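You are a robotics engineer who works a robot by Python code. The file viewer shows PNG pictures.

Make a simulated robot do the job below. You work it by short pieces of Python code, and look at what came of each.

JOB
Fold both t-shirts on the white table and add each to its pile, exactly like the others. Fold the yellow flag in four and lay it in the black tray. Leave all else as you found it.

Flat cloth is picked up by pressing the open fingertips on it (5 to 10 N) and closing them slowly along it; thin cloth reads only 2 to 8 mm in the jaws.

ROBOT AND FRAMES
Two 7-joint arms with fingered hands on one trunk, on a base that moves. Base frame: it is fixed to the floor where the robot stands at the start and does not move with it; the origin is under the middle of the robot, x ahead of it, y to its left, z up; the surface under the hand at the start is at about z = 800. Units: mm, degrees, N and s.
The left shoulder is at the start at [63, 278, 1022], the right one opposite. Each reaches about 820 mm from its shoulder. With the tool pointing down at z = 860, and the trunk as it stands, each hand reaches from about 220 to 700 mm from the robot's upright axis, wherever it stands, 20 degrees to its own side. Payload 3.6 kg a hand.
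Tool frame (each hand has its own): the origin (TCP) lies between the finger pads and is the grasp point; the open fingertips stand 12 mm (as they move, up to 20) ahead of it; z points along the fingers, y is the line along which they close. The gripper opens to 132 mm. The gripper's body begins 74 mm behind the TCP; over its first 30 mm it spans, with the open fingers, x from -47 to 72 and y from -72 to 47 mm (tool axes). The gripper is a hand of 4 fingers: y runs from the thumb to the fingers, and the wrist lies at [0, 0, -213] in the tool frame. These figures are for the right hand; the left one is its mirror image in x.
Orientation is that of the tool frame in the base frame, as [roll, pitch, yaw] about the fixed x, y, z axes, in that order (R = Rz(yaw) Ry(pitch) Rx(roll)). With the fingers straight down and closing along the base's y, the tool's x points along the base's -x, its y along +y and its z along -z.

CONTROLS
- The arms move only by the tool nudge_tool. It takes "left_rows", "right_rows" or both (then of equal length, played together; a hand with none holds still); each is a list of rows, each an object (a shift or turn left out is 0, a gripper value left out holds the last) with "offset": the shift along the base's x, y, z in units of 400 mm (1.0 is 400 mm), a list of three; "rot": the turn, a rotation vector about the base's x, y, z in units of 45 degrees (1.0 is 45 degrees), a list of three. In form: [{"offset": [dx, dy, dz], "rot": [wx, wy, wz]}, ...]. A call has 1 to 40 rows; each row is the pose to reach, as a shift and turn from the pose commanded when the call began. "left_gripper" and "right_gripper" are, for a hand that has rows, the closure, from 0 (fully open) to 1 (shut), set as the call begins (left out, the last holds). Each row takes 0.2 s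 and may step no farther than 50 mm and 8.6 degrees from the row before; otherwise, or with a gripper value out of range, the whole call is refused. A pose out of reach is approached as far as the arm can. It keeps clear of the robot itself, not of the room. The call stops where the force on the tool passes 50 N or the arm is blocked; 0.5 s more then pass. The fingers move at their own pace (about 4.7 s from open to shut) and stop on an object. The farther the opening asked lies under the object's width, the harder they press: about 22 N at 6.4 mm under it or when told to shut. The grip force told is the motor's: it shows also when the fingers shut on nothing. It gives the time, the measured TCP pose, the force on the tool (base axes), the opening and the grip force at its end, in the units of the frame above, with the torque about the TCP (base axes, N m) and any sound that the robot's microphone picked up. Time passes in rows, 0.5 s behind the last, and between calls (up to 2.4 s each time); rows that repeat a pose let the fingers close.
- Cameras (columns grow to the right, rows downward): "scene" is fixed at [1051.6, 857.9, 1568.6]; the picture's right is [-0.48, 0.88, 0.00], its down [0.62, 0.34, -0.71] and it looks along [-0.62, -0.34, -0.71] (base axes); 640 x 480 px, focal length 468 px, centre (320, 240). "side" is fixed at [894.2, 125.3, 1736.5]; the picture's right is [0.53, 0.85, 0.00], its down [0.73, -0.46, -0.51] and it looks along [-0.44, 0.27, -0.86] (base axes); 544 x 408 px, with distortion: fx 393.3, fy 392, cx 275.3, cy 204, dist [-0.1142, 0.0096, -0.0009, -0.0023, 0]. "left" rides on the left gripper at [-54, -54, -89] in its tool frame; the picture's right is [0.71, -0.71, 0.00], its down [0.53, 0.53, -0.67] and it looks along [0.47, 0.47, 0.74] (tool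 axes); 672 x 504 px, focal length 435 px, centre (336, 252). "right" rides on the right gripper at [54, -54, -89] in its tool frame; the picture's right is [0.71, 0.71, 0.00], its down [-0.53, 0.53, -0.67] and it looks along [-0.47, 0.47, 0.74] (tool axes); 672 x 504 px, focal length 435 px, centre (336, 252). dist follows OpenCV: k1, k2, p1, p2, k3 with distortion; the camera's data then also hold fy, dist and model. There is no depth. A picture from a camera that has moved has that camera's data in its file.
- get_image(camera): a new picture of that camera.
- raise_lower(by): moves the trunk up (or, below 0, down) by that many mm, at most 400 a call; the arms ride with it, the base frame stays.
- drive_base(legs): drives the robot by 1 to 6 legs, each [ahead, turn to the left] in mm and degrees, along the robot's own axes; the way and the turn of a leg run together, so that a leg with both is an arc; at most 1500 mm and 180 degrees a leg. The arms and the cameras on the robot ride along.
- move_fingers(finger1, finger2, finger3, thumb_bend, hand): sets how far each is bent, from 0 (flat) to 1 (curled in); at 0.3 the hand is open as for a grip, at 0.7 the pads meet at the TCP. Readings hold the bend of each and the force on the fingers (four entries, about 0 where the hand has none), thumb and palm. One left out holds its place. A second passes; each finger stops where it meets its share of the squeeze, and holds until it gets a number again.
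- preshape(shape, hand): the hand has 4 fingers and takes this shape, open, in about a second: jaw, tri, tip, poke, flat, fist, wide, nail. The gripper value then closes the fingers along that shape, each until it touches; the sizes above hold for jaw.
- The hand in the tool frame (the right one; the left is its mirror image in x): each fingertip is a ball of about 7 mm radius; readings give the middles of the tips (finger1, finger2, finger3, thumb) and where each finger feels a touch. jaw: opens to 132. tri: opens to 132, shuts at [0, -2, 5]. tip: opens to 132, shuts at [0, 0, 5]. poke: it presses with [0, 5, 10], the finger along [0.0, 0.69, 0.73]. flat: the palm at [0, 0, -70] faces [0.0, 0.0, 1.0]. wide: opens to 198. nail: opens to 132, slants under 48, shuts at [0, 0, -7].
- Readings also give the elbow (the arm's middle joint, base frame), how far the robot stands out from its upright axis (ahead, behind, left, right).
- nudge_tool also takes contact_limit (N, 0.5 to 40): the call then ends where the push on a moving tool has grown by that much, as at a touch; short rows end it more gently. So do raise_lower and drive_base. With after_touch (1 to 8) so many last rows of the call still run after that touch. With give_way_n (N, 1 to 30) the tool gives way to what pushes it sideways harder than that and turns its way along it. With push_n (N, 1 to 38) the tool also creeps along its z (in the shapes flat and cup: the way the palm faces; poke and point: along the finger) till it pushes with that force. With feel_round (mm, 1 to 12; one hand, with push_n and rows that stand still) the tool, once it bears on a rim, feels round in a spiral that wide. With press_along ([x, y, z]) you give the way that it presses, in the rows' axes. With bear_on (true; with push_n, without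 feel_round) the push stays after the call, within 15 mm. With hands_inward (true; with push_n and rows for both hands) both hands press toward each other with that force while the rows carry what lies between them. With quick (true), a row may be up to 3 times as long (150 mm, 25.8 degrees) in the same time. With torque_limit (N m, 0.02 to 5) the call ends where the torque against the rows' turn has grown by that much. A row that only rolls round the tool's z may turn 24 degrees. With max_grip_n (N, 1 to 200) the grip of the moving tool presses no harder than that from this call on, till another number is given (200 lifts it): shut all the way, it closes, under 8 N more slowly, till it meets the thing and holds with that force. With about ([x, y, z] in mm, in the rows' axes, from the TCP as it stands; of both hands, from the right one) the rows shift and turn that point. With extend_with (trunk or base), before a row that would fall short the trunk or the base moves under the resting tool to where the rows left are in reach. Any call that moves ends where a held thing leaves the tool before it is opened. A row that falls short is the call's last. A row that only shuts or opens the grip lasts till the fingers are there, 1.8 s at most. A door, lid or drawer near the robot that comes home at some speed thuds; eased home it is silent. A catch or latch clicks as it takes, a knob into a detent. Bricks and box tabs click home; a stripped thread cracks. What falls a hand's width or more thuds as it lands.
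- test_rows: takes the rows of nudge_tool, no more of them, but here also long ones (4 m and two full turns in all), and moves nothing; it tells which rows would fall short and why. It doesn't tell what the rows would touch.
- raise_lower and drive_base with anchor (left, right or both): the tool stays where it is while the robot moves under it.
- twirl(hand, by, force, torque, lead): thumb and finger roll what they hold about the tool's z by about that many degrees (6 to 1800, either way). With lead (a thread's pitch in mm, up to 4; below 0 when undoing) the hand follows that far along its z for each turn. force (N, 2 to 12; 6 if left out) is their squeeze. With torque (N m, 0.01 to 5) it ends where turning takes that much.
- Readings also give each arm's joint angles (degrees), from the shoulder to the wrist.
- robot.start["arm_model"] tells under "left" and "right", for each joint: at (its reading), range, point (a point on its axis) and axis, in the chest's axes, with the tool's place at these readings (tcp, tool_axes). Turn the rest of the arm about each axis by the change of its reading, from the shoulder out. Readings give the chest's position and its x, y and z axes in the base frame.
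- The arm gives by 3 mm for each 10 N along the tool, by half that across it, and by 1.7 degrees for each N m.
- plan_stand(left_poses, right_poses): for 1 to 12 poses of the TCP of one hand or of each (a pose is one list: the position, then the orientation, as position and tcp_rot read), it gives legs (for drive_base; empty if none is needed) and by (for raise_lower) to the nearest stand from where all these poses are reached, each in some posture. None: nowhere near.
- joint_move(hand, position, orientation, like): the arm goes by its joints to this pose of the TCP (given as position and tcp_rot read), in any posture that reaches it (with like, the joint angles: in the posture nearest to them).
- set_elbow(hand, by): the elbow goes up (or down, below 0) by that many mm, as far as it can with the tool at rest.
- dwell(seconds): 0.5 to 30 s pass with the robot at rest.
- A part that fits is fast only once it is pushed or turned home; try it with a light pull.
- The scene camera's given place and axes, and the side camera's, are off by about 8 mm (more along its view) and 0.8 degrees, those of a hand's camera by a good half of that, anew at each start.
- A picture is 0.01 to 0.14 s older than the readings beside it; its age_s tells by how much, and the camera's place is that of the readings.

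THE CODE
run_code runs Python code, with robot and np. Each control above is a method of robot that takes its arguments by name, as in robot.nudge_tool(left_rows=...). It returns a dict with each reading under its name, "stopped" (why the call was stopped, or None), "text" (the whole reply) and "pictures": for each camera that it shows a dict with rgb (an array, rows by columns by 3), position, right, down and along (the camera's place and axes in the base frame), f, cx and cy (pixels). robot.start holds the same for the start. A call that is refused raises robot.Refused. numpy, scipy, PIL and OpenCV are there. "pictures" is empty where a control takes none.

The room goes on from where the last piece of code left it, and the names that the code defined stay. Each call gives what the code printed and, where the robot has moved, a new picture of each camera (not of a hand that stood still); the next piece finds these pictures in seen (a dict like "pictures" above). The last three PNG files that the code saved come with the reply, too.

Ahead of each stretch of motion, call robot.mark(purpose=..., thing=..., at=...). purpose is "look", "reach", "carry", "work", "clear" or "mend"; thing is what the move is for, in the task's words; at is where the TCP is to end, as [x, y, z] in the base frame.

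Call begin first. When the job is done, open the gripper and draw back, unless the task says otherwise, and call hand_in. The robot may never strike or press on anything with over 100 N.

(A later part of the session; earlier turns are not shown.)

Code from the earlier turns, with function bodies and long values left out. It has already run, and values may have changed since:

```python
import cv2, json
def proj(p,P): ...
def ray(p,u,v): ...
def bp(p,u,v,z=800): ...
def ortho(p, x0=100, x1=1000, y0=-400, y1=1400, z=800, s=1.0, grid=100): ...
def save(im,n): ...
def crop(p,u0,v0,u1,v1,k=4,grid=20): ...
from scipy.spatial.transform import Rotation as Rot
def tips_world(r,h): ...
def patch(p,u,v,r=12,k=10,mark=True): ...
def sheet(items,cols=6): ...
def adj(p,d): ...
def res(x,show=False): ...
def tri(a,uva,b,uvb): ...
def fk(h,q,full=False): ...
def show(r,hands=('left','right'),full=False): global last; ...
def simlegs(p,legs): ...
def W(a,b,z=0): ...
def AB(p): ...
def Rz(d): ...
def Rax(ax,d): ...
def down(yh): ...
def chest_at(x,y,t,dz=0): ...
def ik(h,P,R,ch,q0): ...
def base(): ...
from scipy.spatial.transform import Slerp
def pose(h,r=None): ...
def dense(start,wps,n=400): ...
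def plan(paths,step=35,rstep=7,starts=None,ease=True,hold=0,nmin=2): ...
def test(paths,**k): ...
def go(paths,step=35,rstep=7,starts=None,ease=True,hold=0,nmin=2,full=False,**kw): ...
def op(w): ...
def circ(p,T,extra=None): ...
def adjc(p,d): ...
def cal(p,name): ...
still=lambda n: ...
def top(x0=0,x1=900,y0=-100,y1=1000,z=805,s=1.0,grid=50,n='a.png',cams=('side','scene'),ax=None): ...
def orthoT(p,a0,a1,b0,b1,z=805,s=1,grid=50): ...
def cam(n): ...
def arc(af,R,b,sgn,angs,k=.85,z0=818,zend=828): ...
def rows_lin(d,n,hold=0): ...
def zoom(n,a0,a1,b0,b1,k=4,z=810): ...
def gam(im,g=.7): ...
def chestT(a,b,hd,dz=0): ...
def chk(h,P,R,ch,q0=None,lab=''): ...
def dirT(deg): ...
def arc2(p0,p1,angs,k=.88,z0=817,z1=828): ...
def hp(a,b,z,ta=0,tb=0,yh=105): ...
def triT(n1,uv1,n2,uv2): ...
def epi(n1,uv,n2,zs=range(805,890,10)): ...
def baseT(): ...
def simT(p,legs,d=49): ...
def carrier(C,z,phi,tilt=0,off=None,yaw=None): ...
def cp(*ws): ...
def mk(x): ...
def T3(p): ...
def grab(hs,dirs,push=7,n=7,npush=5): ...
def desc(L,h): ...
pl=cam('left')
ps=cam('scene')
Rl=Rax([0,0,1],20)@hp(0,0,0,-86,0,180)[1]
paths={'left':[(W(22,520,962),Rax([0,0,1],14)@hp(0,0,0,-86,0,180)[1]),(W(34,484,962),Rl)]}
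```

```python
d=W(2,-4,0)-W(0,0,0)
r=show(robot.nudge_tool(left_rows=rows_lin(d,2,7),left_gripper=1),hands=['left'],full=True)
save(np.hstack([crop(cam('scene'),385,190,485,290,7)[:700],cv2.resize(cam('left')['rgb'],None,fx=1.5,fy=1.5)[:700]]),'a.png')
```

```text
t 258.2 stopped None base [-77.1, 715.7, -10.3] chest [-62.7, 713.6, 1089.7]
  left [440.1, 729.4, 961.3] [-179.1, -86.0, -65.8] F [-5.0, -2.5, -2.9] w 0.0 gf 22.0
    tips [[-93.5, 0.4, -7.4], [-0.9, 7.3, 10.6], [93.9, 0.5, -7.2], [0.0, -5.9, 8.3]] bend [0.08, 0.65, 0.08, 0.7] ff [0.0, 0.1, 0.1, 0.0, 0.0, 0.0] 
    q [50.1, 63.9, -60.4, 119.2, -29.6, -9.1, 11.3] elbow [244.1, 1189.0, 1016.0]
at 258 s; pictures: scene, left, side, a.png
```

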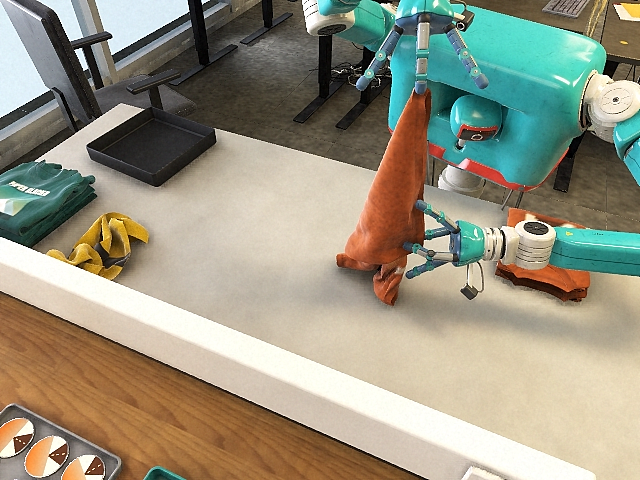

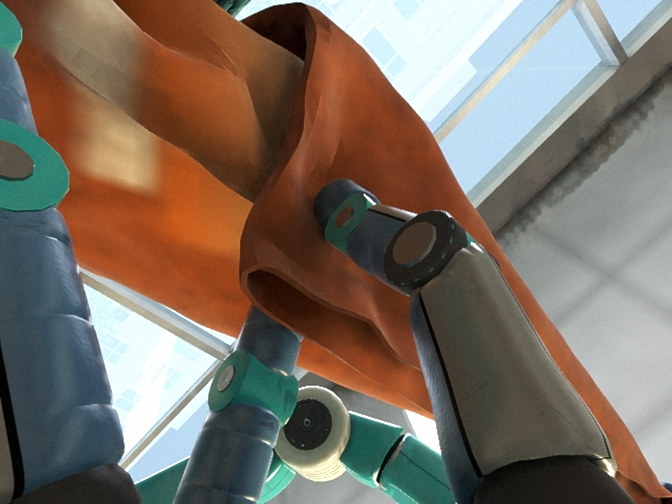

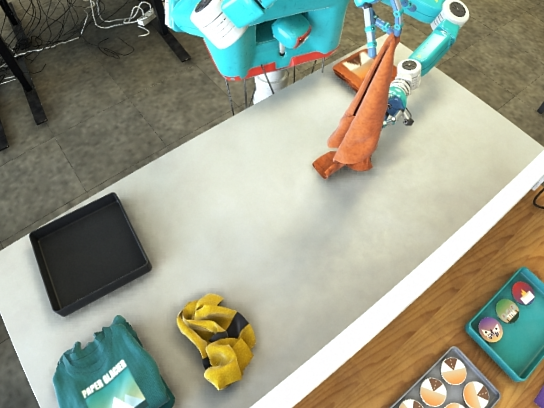

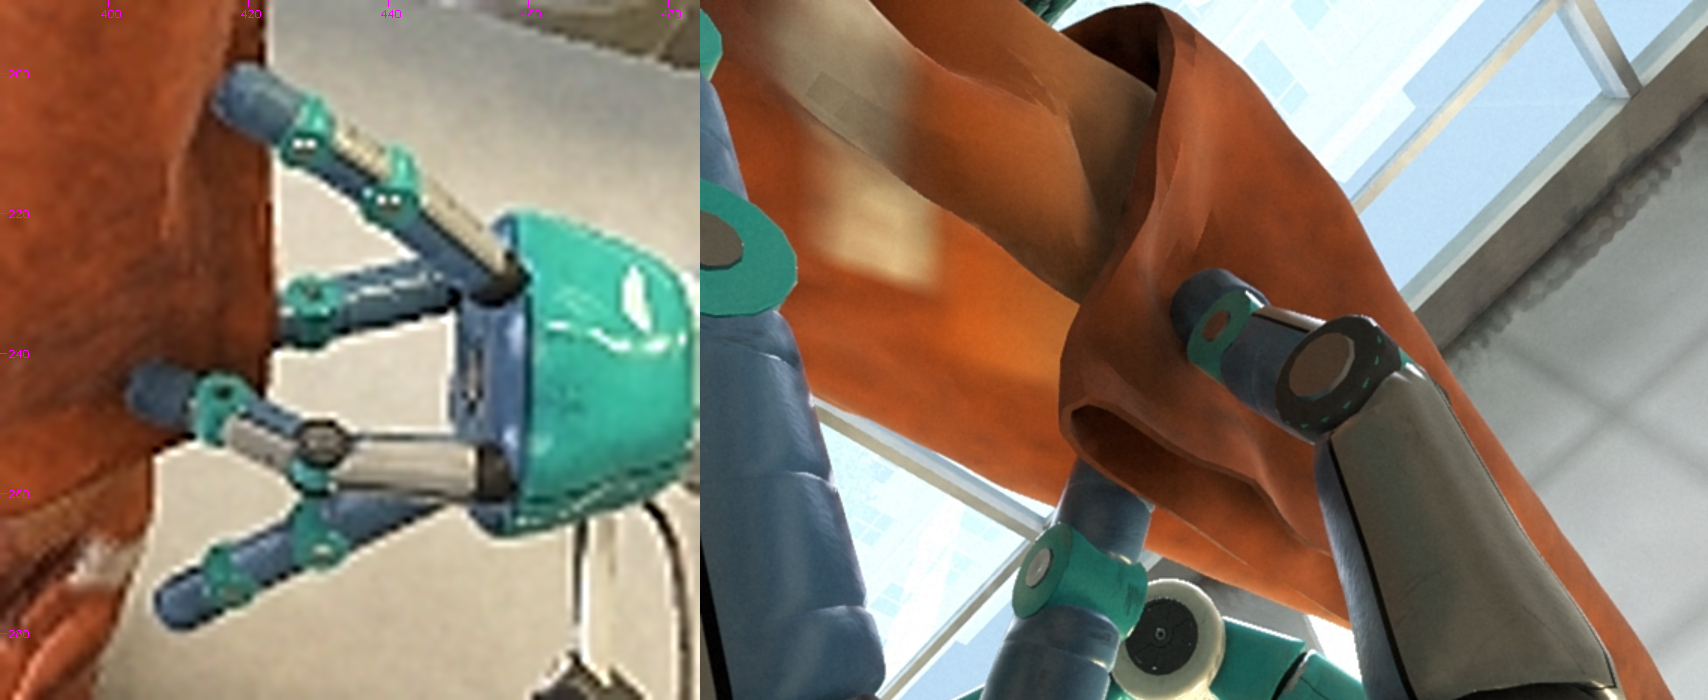

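```python
def pairpath(endL,endR,n=5,L=None):
    PL,RL=pose('left');PR,RR=pose('right')
    m0=(PL+PR)/2;m1=(endL[0]+endR[0])/2;e0=PL-PR;e1=endL[0]-endR[0]
    l0,l1=np.linalg.norm(e0),np.linalg.norm(e1);e0=e0/l0;e1=e1/l1
    om=np.arccos(np.clip(e0@e1,-1,1));out={'left':[],'right':[]}
    sL=Slerp([0,1],Rot.from_matrix([RL,endL[1]]));sR=Slerp([0,1],Rot.from_matrix([RR,endR[1]]))
    for f in np.linspace(0,1,n+1)[1:]:
        e=(np.sin((1-f)*om)*e0+np.sin(f*om)*e1)/np.sin(om) if om>1e-3 else e0
        l=l0+(l1-l0)*f-(L or 0)*np.sin(np.pi*f);m=m0+(m1-m0)*f
        out['left'].append((m+e*l/2,sL(f).as_matrix()));out['right'].append((m-e*l/2,sR(f).as_matrix()))
    return out
def rotz_about(pr,ang,c):
    Rz=Rax([0,0,1],ang);return (c+Rz@(pr[0]-c),Rz@pr[1])
def in_base(pr,bt0,bt1):
    # pose given for base bt0 -> same robot-frame pose with base at bt1
    c0=W(bt0[0],bt0[1],0);c1=W(bt1[0],bt1[1],0);Rz=Rax([0,0,1],bt1[2]-bt0[2])
    return (c1+Rz@(pr[0]-c0),Rz@pr[1])
B1=(-477,355,-30);B0=baseT()
eL=in_base(hp(122,110,1345,-72,-10,90),B1,B0);eR=in_base(hp(-178,110,1345,5,-28,-75),B1,B0)
print(T3(eL[0]),T3(eR[0]))
paths=pairpath(eL,eR,5,L=10)
t=robot.test_rows(**plan(paths));print(t['text'][:900]);print(len(plan(paths)['left_rows']))
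ch=chestT(*B0,80);ql=qr=None
for i in range(5):
    ql=chk('left',*paths['left'][i],ch,ql);qr=chk('right',*paths['right'][i],ch,qr)
```

```text
[ 161.   426.3 1345. ] [-129.3  350.7 1345. ]
every row is in reach
left fingertips at the last pose, as now bent (base frame): [[638.0, 722.0, 1348.0], [573.0, 680.0, 1336.0], [504.0, 647.0, 1340.0], [573.0, 678.0, 1349.0]]
right fingertips at the last pose, as now bent (base frame): [[347.0, 627.0, 1384.0], [292.0, 584.0, 1339.0], [227.0, 545.0, 1305.0], [287.0, 590.0, 1341.0]]
15
 left [ 72.  71. -71. 117. -28.  -6.   6.] err 0.2 elbow [-89. 944.] 1096 wrist [  6. 675.] 1046
 right [ 121.   28.  -39.   74.   81. -103.   63.] err 0.0 elbow [-224.  172.] 1270 wrist [-138.  370.] 1463
 left [ 94.  73. -84. 109. -28.   1.   1.] err 0.1 elbow [-84. 924.] 1172 wrist [ 40. 666.] 1128
 right [ 123.   31.  -36.   76.   86. -110.   80.] err 0.2 elbow [-237.  160.] 1286 wrist [-172.  353.] 1492
 left [111.  71. -93.  99. -32.  11.  -2.] err 0.1 elbow [-89. 897.] 1231 wrist [ 64. 652.] 1218
 right [ 125.   34.  -35.   78.   92. -114.   96.] err 0.1 elbow [-250.  148.] 1299 wrist [-199.  338.] 1512
 left [122.  65. -94.  85. -38.  23.  -8.] err 0.2 elbow [-94. 863.] 1271 wrist [ 76. 633.] 1313
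 right [ 128.   39.  -38.   79.  100. -114.  112.] err 0.0 elbow [-269.  132.] 1315 wrist [-216.  323.] 1525
 left [129.  57. -90.  67. -42.  38. -19.] err 0.0 elbow [-100.  814.] 1303 wrist [ 75. 610.] 1410
 right [ 129.   42.  -40.   79.  105. -114.  127.] err 0.0 elbow [-280.  121.] 1321 wrist [-222.  310.] 1532
at 259 s; pictures: scene, side
```

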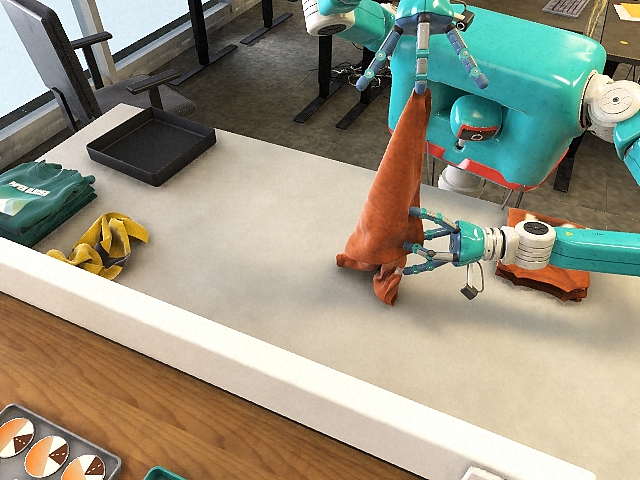

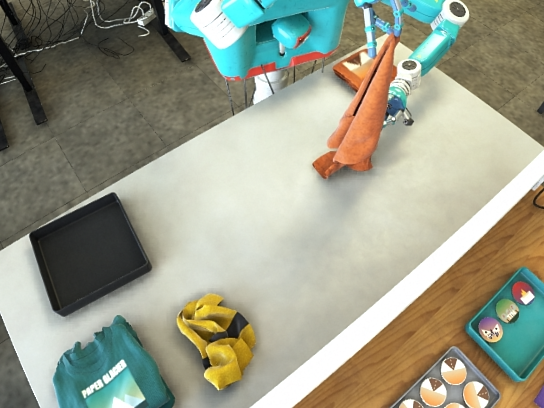

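```python
eL=in_base(hp(122,110,1335,-70,-10,90),B1,B0);eR=in_base(hp(-178,110,1335,15,-42,-65),B1,B0)
paths=pairpath(eL,eR,5,L=10)
t=robot.test_rows(**plan(paths));print(t['text'][:100])
qr=None
for i in range(5): qr=chk('right',*paths['right'][i],ch,qr)
if 'every row' in t['text']:
    robot.mark(purpose='work',thing='orange t-shirt',at=eL[0].tolist())
    r=go(paths,full=True)
    save(cv2.resize(cam('scene')['rgb'],None,fx=2,fy=2,interpolation=cv2.INTER_CUBIC),'a.png')
```

```text
every row is in reach
left fingertips at the last pose, as now bent (base frame): [[638.0, 722.0, 13
 right [ 119.   29.  -38.   78.   81. -100.   63.] err 0.0 elbow [-222.  160.] 1261 wrist [-141.  358.] 1455
 right [ 119.   34.  -33.   84.   86. -105.   80.] err 0.2 elbow [-232.  138.] 1268 wrist [-180.  332.] 1476
 right [ 118.   37.  -29.   89.   89. -107.   97.] err 0.1 elbow [-242.  119.] 1270 wrist [-214.  309.] 1487
 right [ 117.   40.  -26.   93.   92. -109.  114.] err 0.0 elbow [-249.  103.] 1269 wrist [-240.  290.] 1490
 right [ 116.   42.  -24.   97.   94. -109.  129.] err 0.0 elbow [-254.   90.] 1266 wrist [-257.  275.] 1488
t 263.1 stopped None base [-77.1, 715.7, -10.3] chest [-62.7, 713.5, 1090.1]
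  left [569.2, 685.8, 1334.8] [-109.8, 3.5, -150.8] F [-3.6, 1.6, -0.6] w 0.0 gf 22.2
    tips [[-75.6, 0.7, 4.0], [-0.9, 7.3, 10.6], [75.7, -0.7, 2.3], [-0.5, -6.5, 6.3]] bend [0.28, 0.65, 0.27, 0.7] ff [0.0, 0.0, 0.0, 0.0, 0.1, 0.1] 
    q [122.8, 53.1, -85.4, 62.6, -46.6, 41.4, -18.7] elbow [273.0, 1041.8, 1296.1]
  right [287.2, 585.3, 1334.8] [177.4, -44.1, 39.9] F [0.1, 1.9, -1.1] w 0.0 gf 22.0
    tips [[83.4, 0.1, 0.2], [0.8, 3.6, 6.8], [-83.2, -0.4, 1.8], [0.6, -3.9, 5.2]] bend [0.19, 0.7, 0.18, 0.7] ff [0.0, 0.0, 0.0, 0.0, 0.0, 0.0] 
    q [116.3, 49.3, -33.9, 95.7, 100.4, -99.2, 126.1] elbow [147.9, 293.0, 1286.1]
  >> ["left joints allow a turn about the tool's z of: [160.0, -230.0]", "right joints allow a turn about the tool's z of: [50.0, -290.0]"]
at 263 s; pictures: scene, right, left, side, a.png
```

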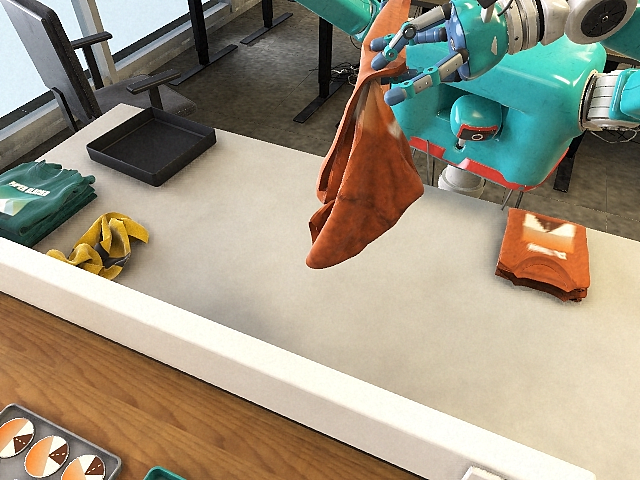

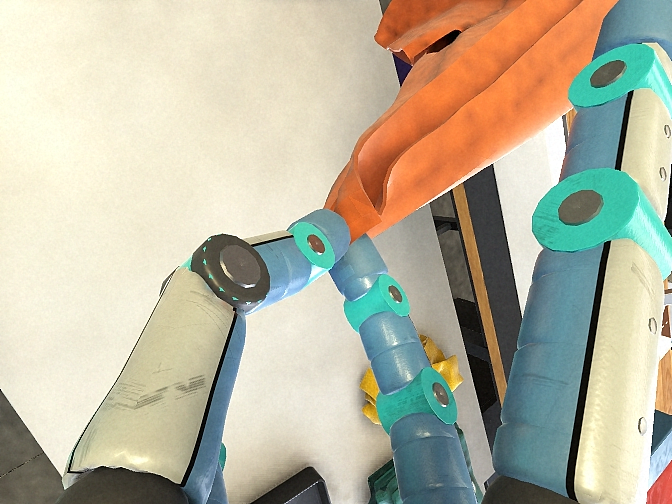

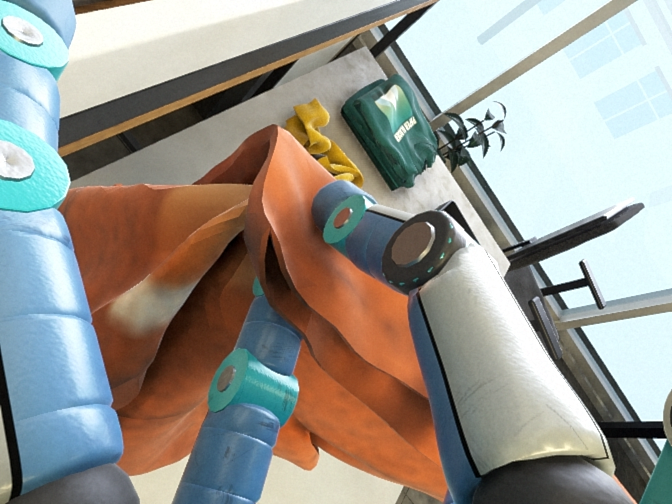

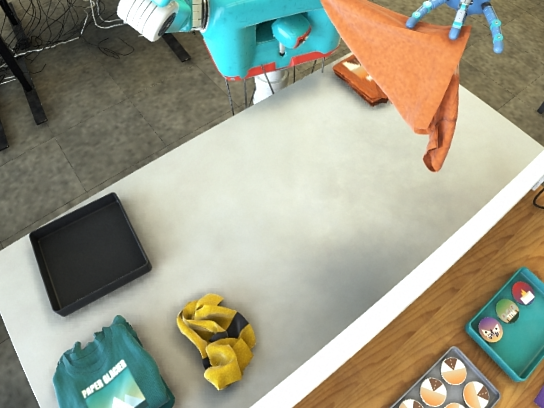

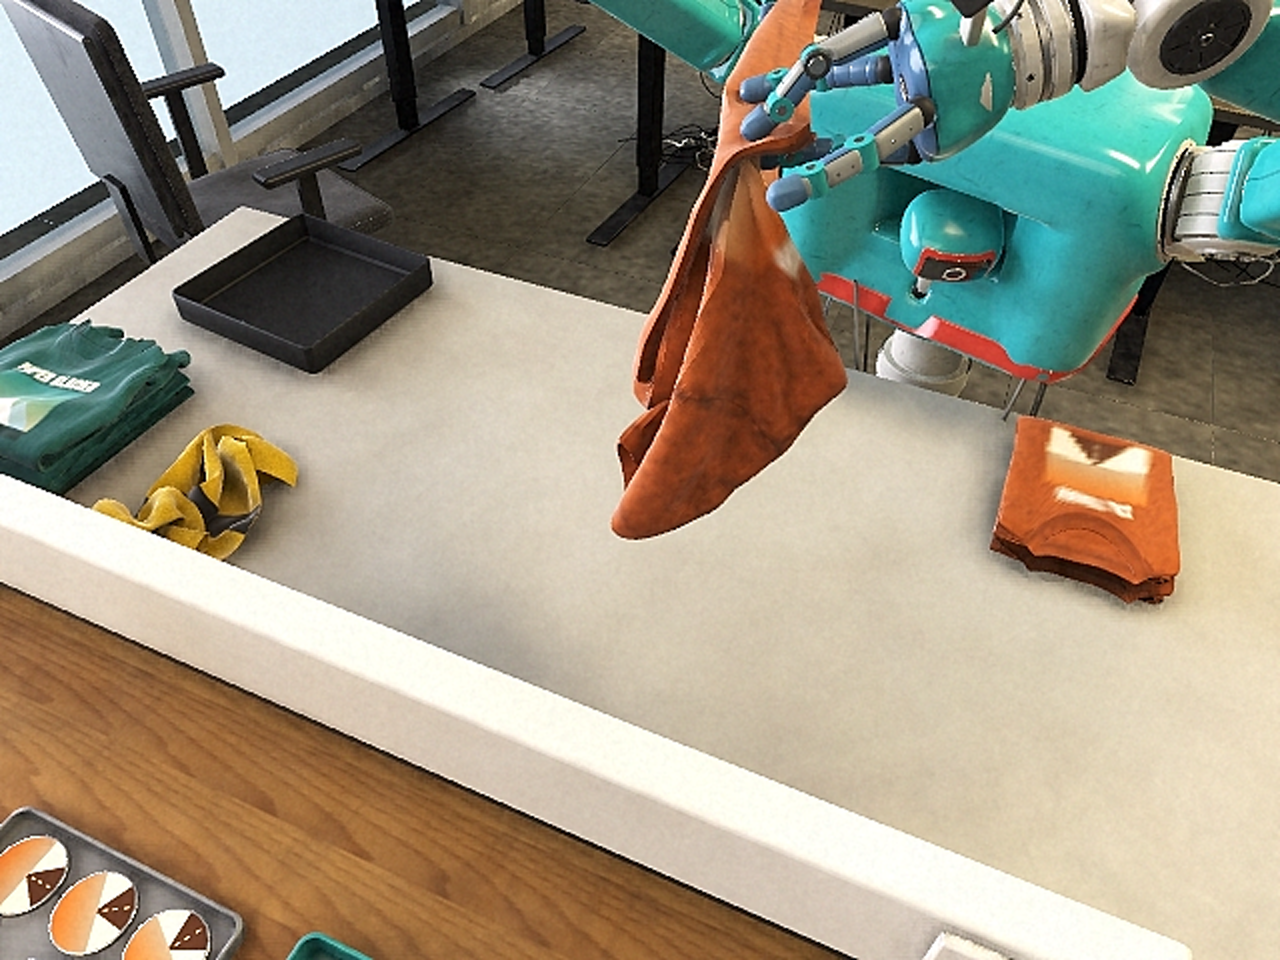

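```python
save(np.hstack([crop(cam('scene'),280,0,460,290,3),crop(cam('side'),300,0,520,200,4)[:800].repeat(1,0) if False else cv2.resize(crop(cam('side'),300,0,520,200,4),(957,870))]),'a.png')
save(cv2.resize(gam(cam('left')['rgb'],.7) if False else cam('left')['rgb'],None,fx=2,fy=2,interpolation=cv2.INTER_CUBIC),'b.png')
save(cv2.resize(cam('right')['rgb'],None,fx=2,fy=2,interpolation=cv2.INTER_CUBIC),'c.png')
```

```text
at 264 s; pictures: a.png, b.png, c.png
```

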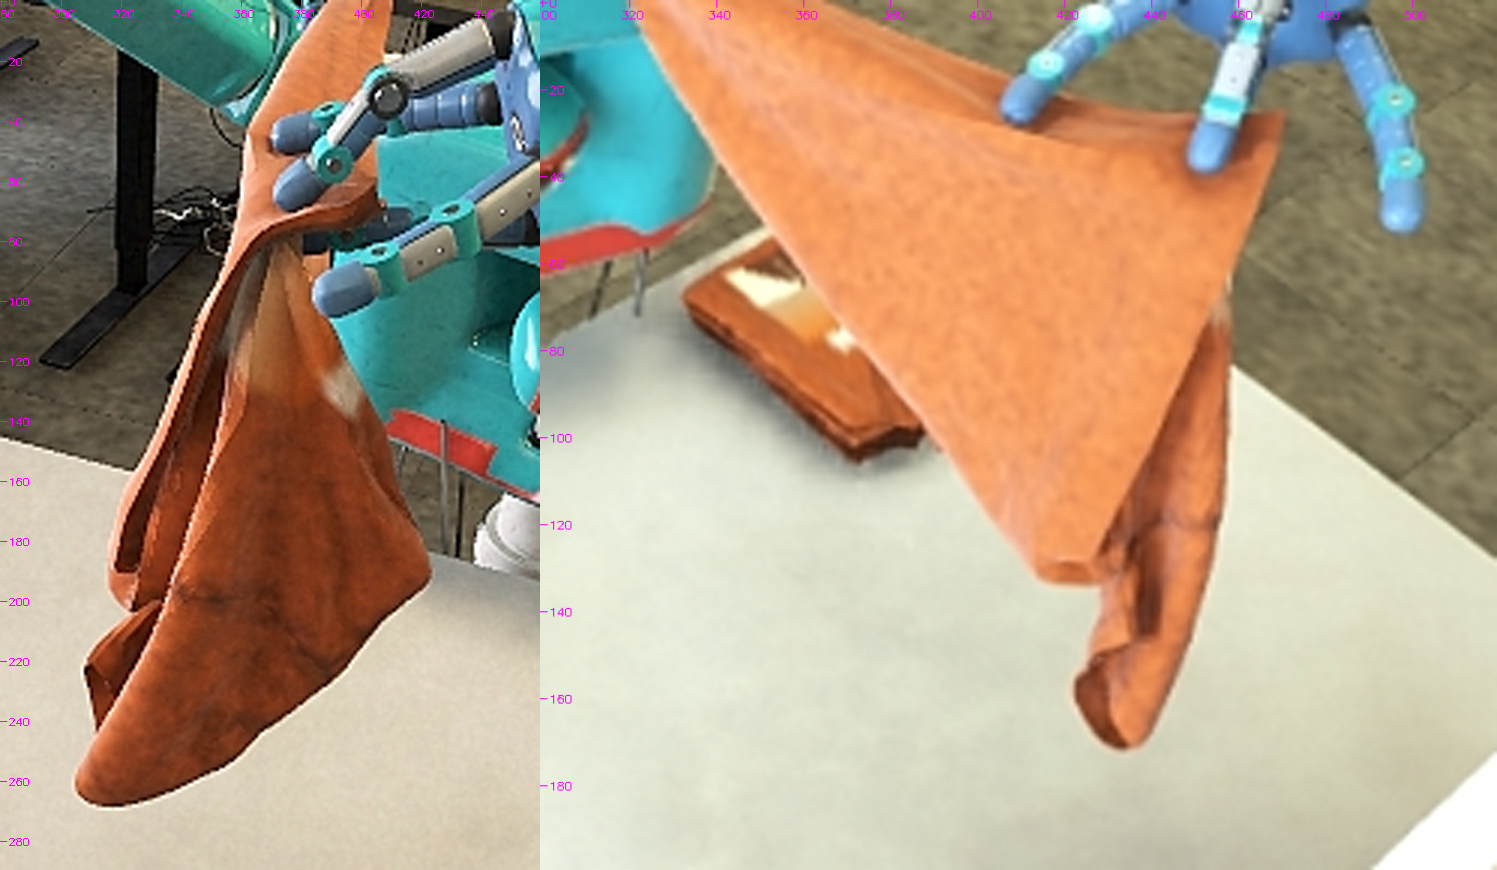

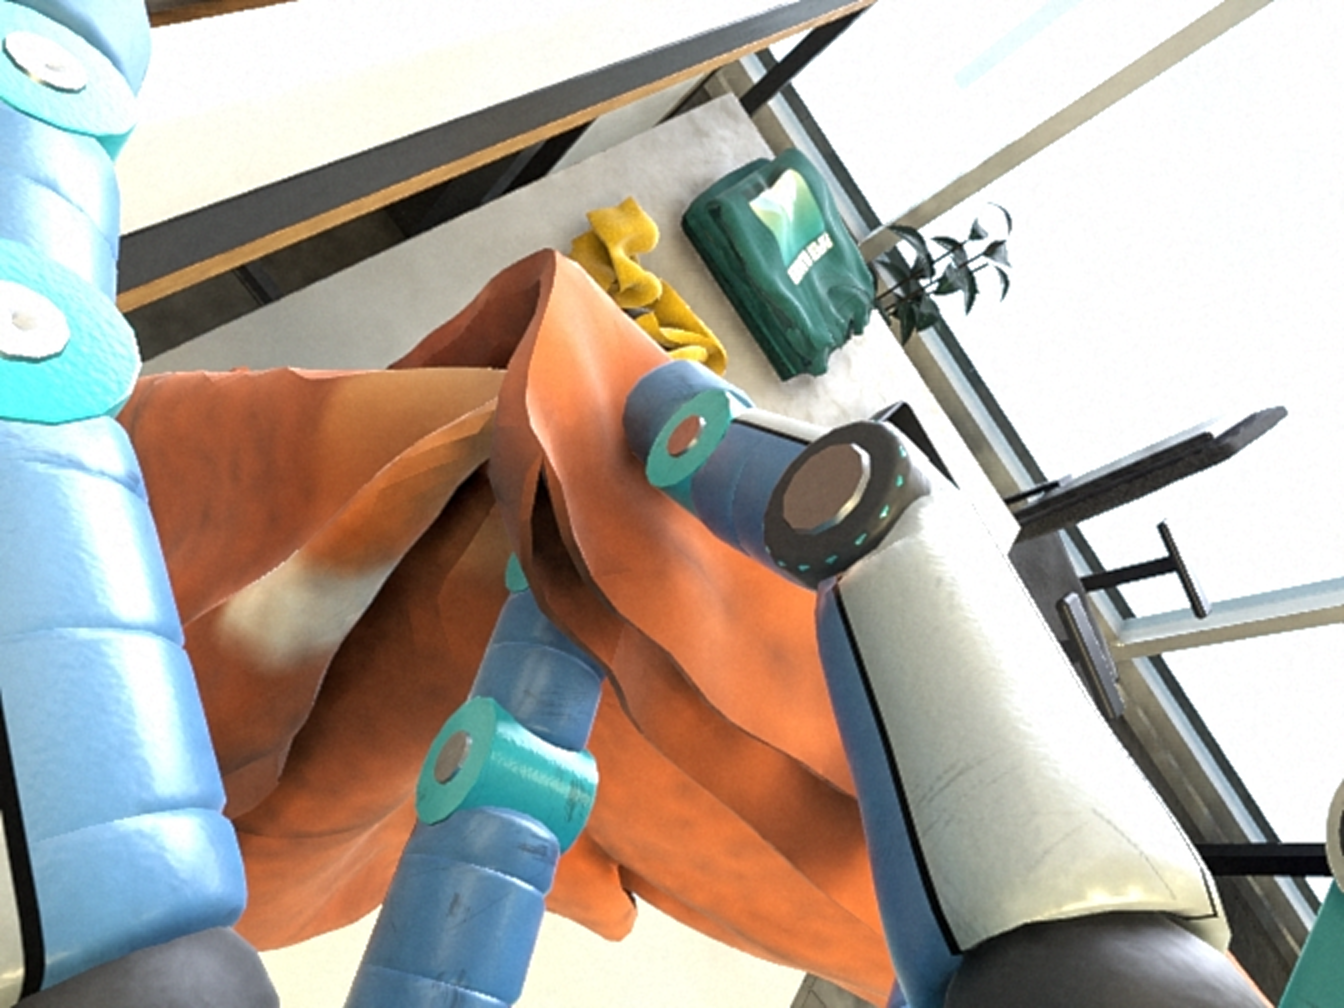

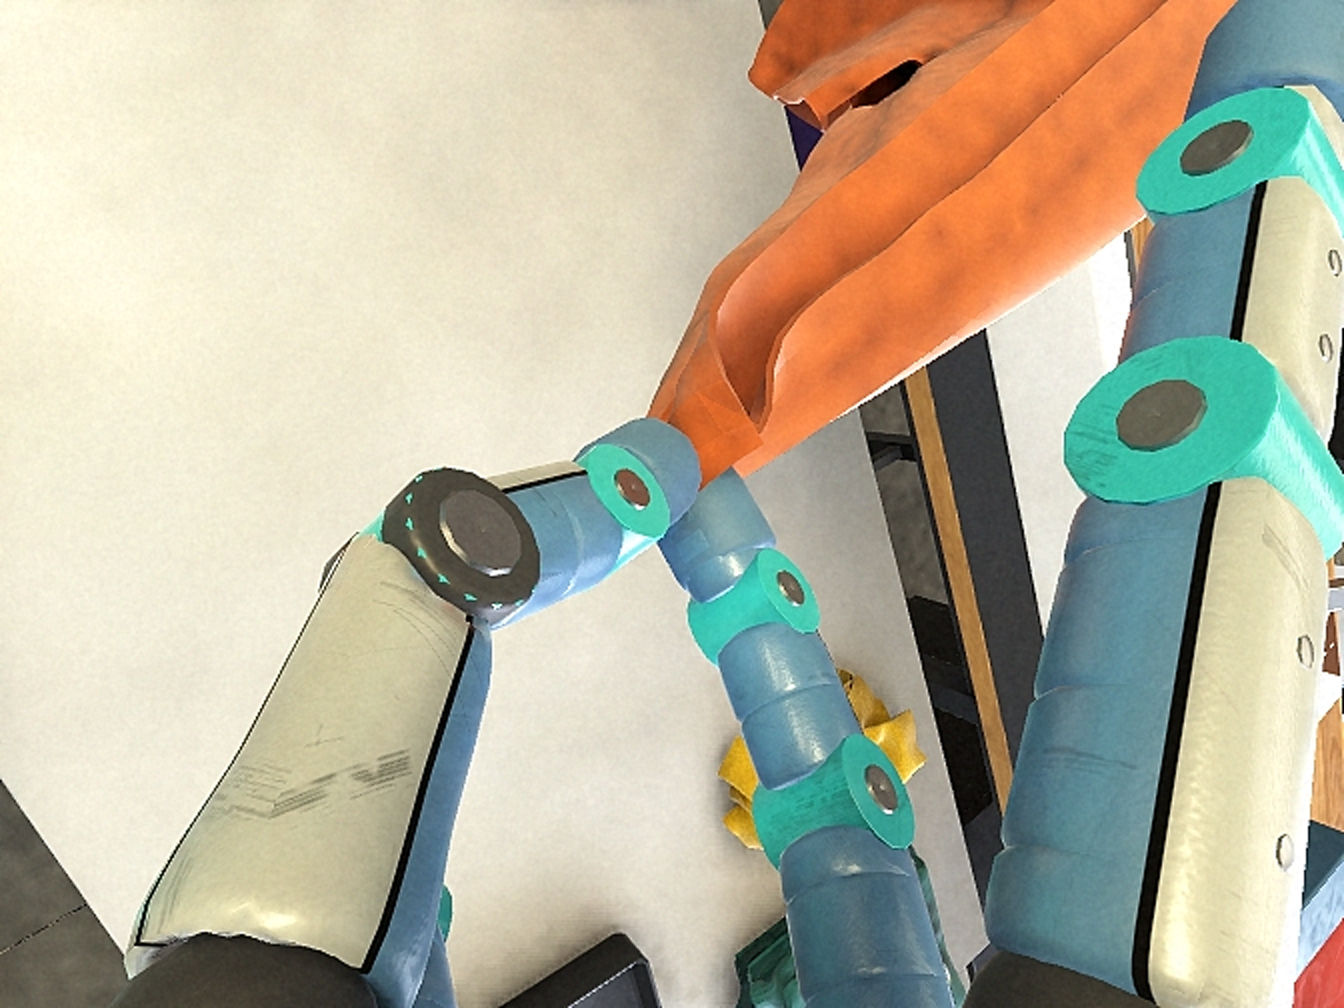

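```python
eL2=(W(33,494,962),Rax([0,0,1],12)@hp(0,0,0,-86,0,180)[1]);eR2=hp(30,440,1260,18,-36,18)
paths=pairpath(eL2,eR2,5,L=10)
t=robot.test_rows(**plan(paths));print(t['text'][:30])
robot.mark(purpose='mend',thing='orange t-shirt',at=eL2[0].tolist())
r=go(paths,hold=2)
r=show(robot.nudge_tool(left_rows=still(3),left_gripper=op(34)),hands=['left'],full=True)
picA=cam('left')
save(np.hstack([crop(cam('scene'),385,190,485,290,7)[:700],cv2.resize(picA['rgb'],None,fx=1.5,fy=1.5)[:700]]),'a.png')
```

```text
every row is in reach
left fin
t 268.6 stopped None base [-77.1, 715.7, -10.3] chest [-62.7, 713.6, 1089.7]
  left [435.9, 744.0, 963.1] [-179.9, -86.1, -73.1] F [-4.8, -2.7, -3.4] w 0.0 gf 22.1
  right [437.8, 689.1, 1260.5] [140.6, -6.8, 109.8] F [-0.8, 1.0, -1.3] w 0.0 gf 21.6
  >> ["left joints allow a turn about the tool's z of: [220.0, -260.0]", "right joints allow a turn about the tool's z of: [130.0, -210.0]"]
t 270.4 stopped None base [-77.1, 715.7, -10.3] chest [-62.7, 713.6, 1089.7]
  left [435.8, 744.0, 963.0] [179.4, -86.1, -72.4] F [-4.3, -2.8, -3.5] w 32.7 gf 0.0
    tips [[-96.5, 0.7, -8.3], [0.2, 22.1, 5.0], [96.1, -0.3, -8.7], [-0.8, -23.8, 4.6]] bend [0.06, 0.61, 0.06, 0.6] ff [0.0, 0.1, 0.1, 0.0, 0.0, 0.0] 
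    q [46.4, 65.0, -54.5, 114.6, -12.3, 6.7, -6.4] elbow [233.0, 1198.0, 1012.1]
at 271 s; pictures: scene, right, left, side, a.png
```

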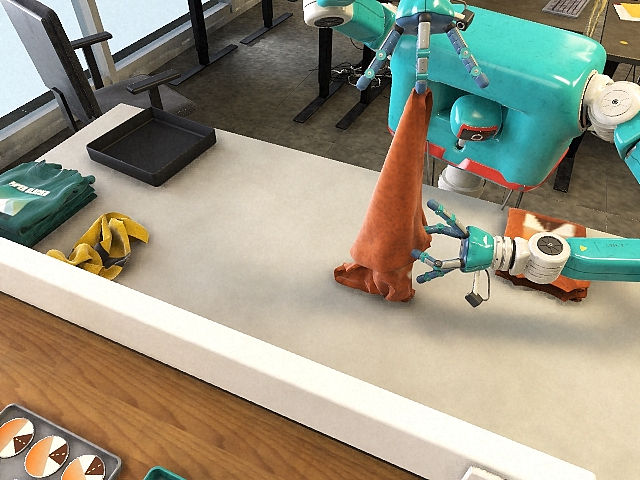

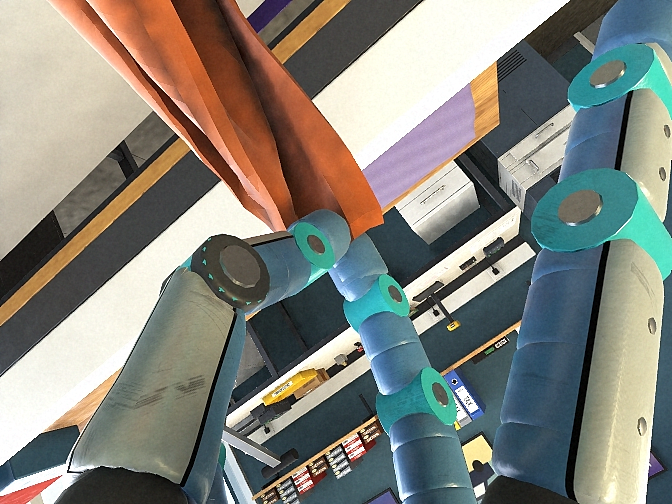

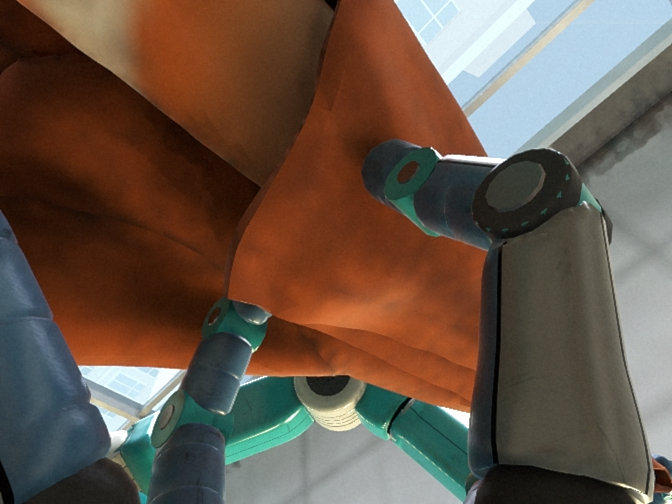

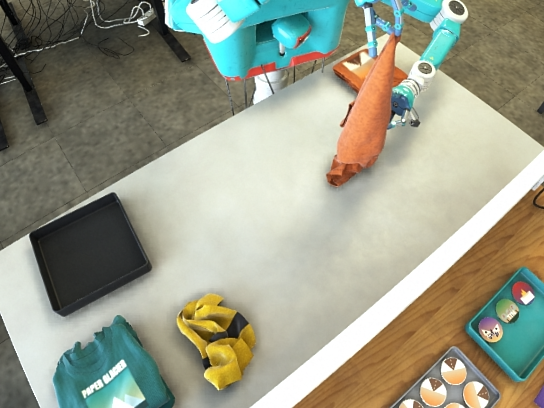

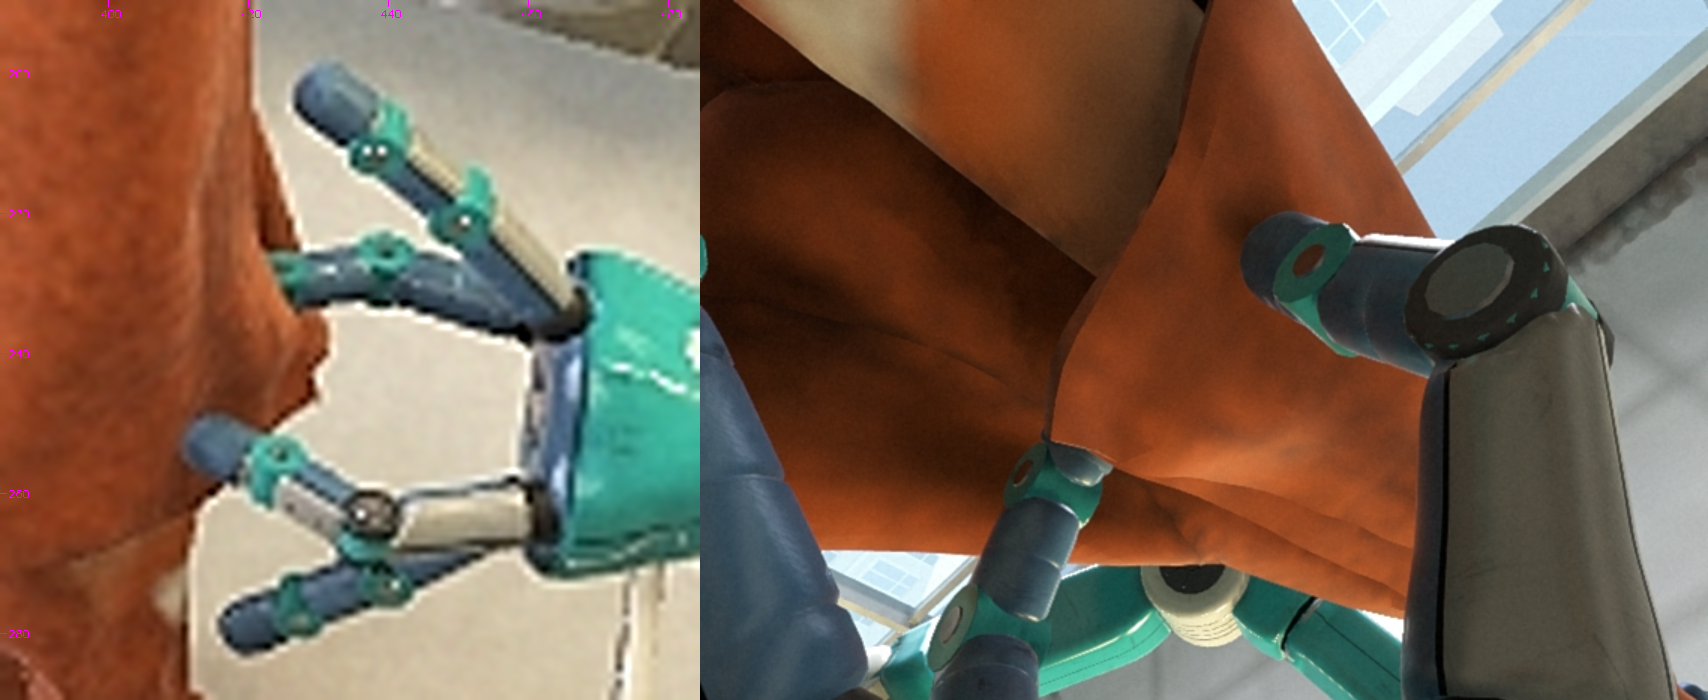

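```python
picA=cam('left')
im=picA['rgb'].astype(float)/255;im=(im**0.6*255).astype(np.uint8)
im=cv2.resize(im,None,fx=2,fy=2,interpolation=cv2.INTER_CUBIC)
P,R=pose('left')
for q,c in [((0,0,8),(0,255,0)),((0,7,8),(0,255,255)),((0,22,5),(255,255,0)),((0,0,-5),(255,0,255)),((0,0,30),(255,255,255))]:
    u=proj(picA,np.array([P+R@np.array(q)]))[0]*2;cv2.circle(im,(int(u[0]),int(u[1])),6,c,2)
save(im,'a.png')
save(np.hstack([crop(cam('scene'),330,170,470,310,6),crop(cam('side'),310,70,450,210,6)]),'b.png')
print(triT('left',(230,297),'scene',(430,246)))
```

```text
(array([ 15.3, 510. , 949. ]), np.float64(2.5))
at 271 s; pictures: a.png, b.png
```

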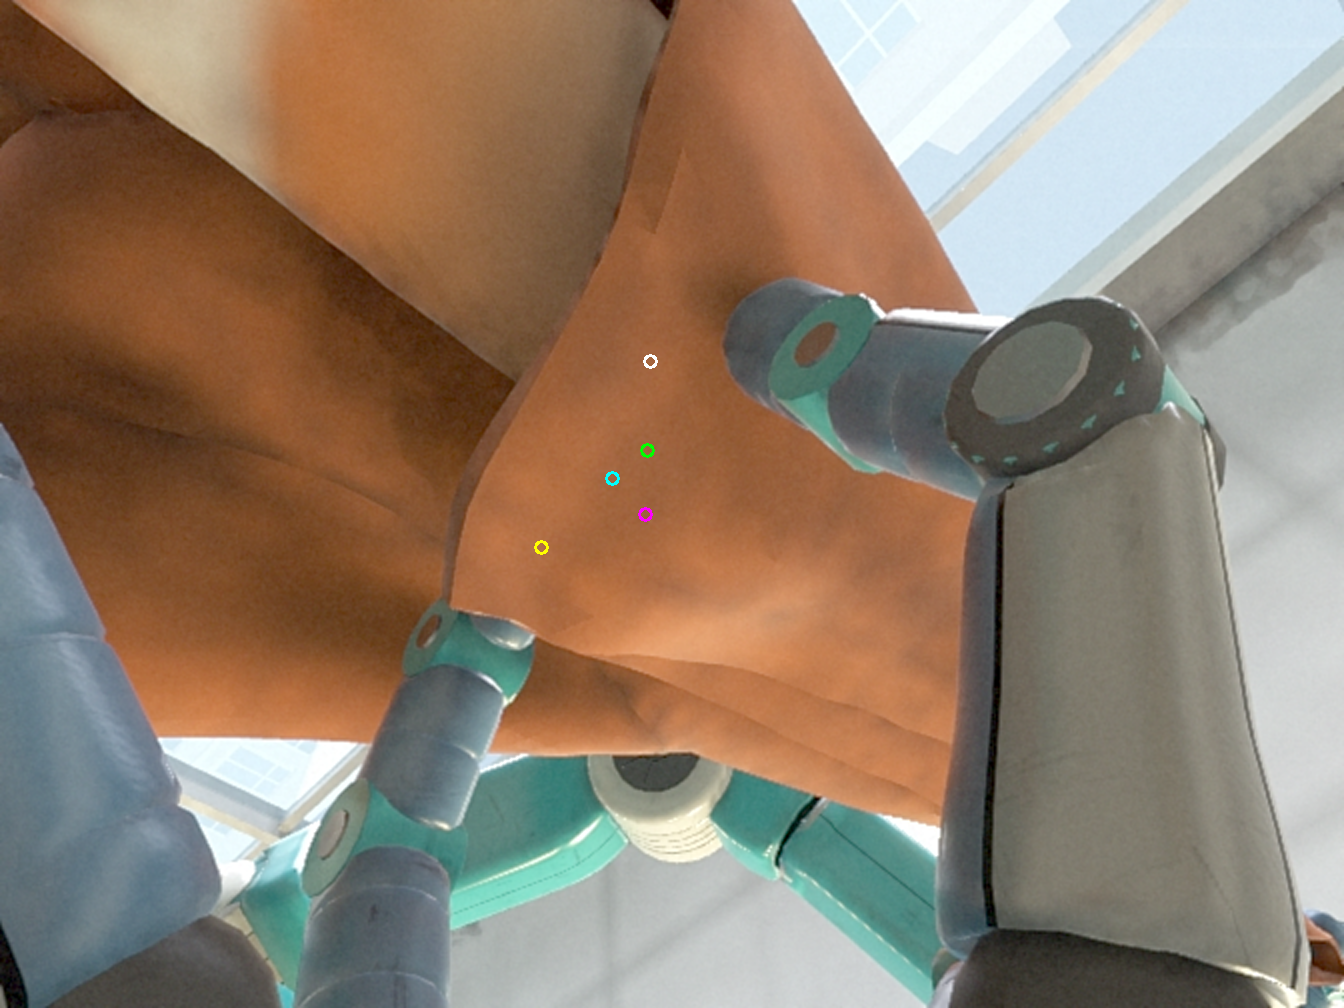

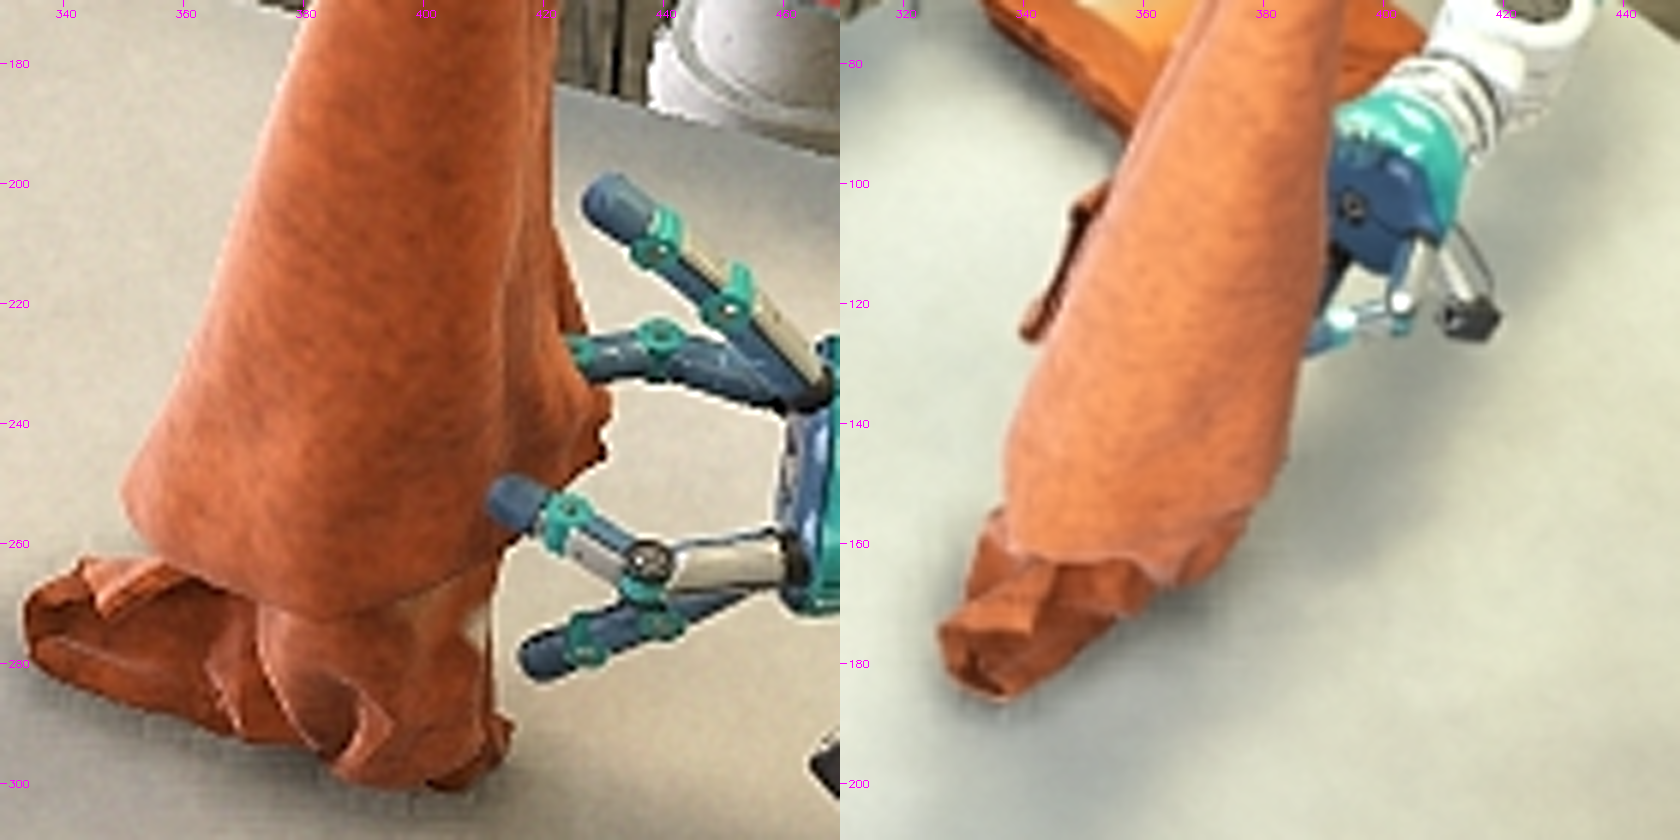

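```python
r=go({'left':[(W(20,509,960),Rax([0,0,1],20)@hp(0,0,0,-86,0,180)[1])]},step=12,hold=2)
def lview(n='a.png',h='left',g=.6):
    pic=cam(h);im=pic['rgb'].astype(float)/255;im=(im**g*255).astype(np.uint8)
    im=cv2.resize(im,None,fx=2,fy=2,interpolation=cv2.INTER_CUBIC);P,R=pose(h)
    for q,c in [((0,0,8),(0,255,0)),((0,7,8),(0,255,255)),((0,22,5),(255,255,0)),((0,0,30),(255,255,255))]:
        u=proj(pic,np.array([P+R@np.array(q)]))[0]*2;cv2.circle(im,(int(u[0]),int(u[1])),6,c,2)
    save(im,n);return pic
picB=lview()
save(crop(cam('scene'),370,190,470,300,7),'b.png')
```

```text
t 272.2 stopped None base [-77.0, 715.7, -10.3] chest [-62.8, 713.6, 1089.7]
  left [422.1, 756.8, 960.1] [177.3, -85.9, -62.2] F [-5.1, -2.4, -3.0] w 34.2 gf 0.1
  >> ["left joints allow a turn about the tool's z of: [240.0, -300.0]"]
at 272 s; pictures: scene, left, side, a.png, b.png
```

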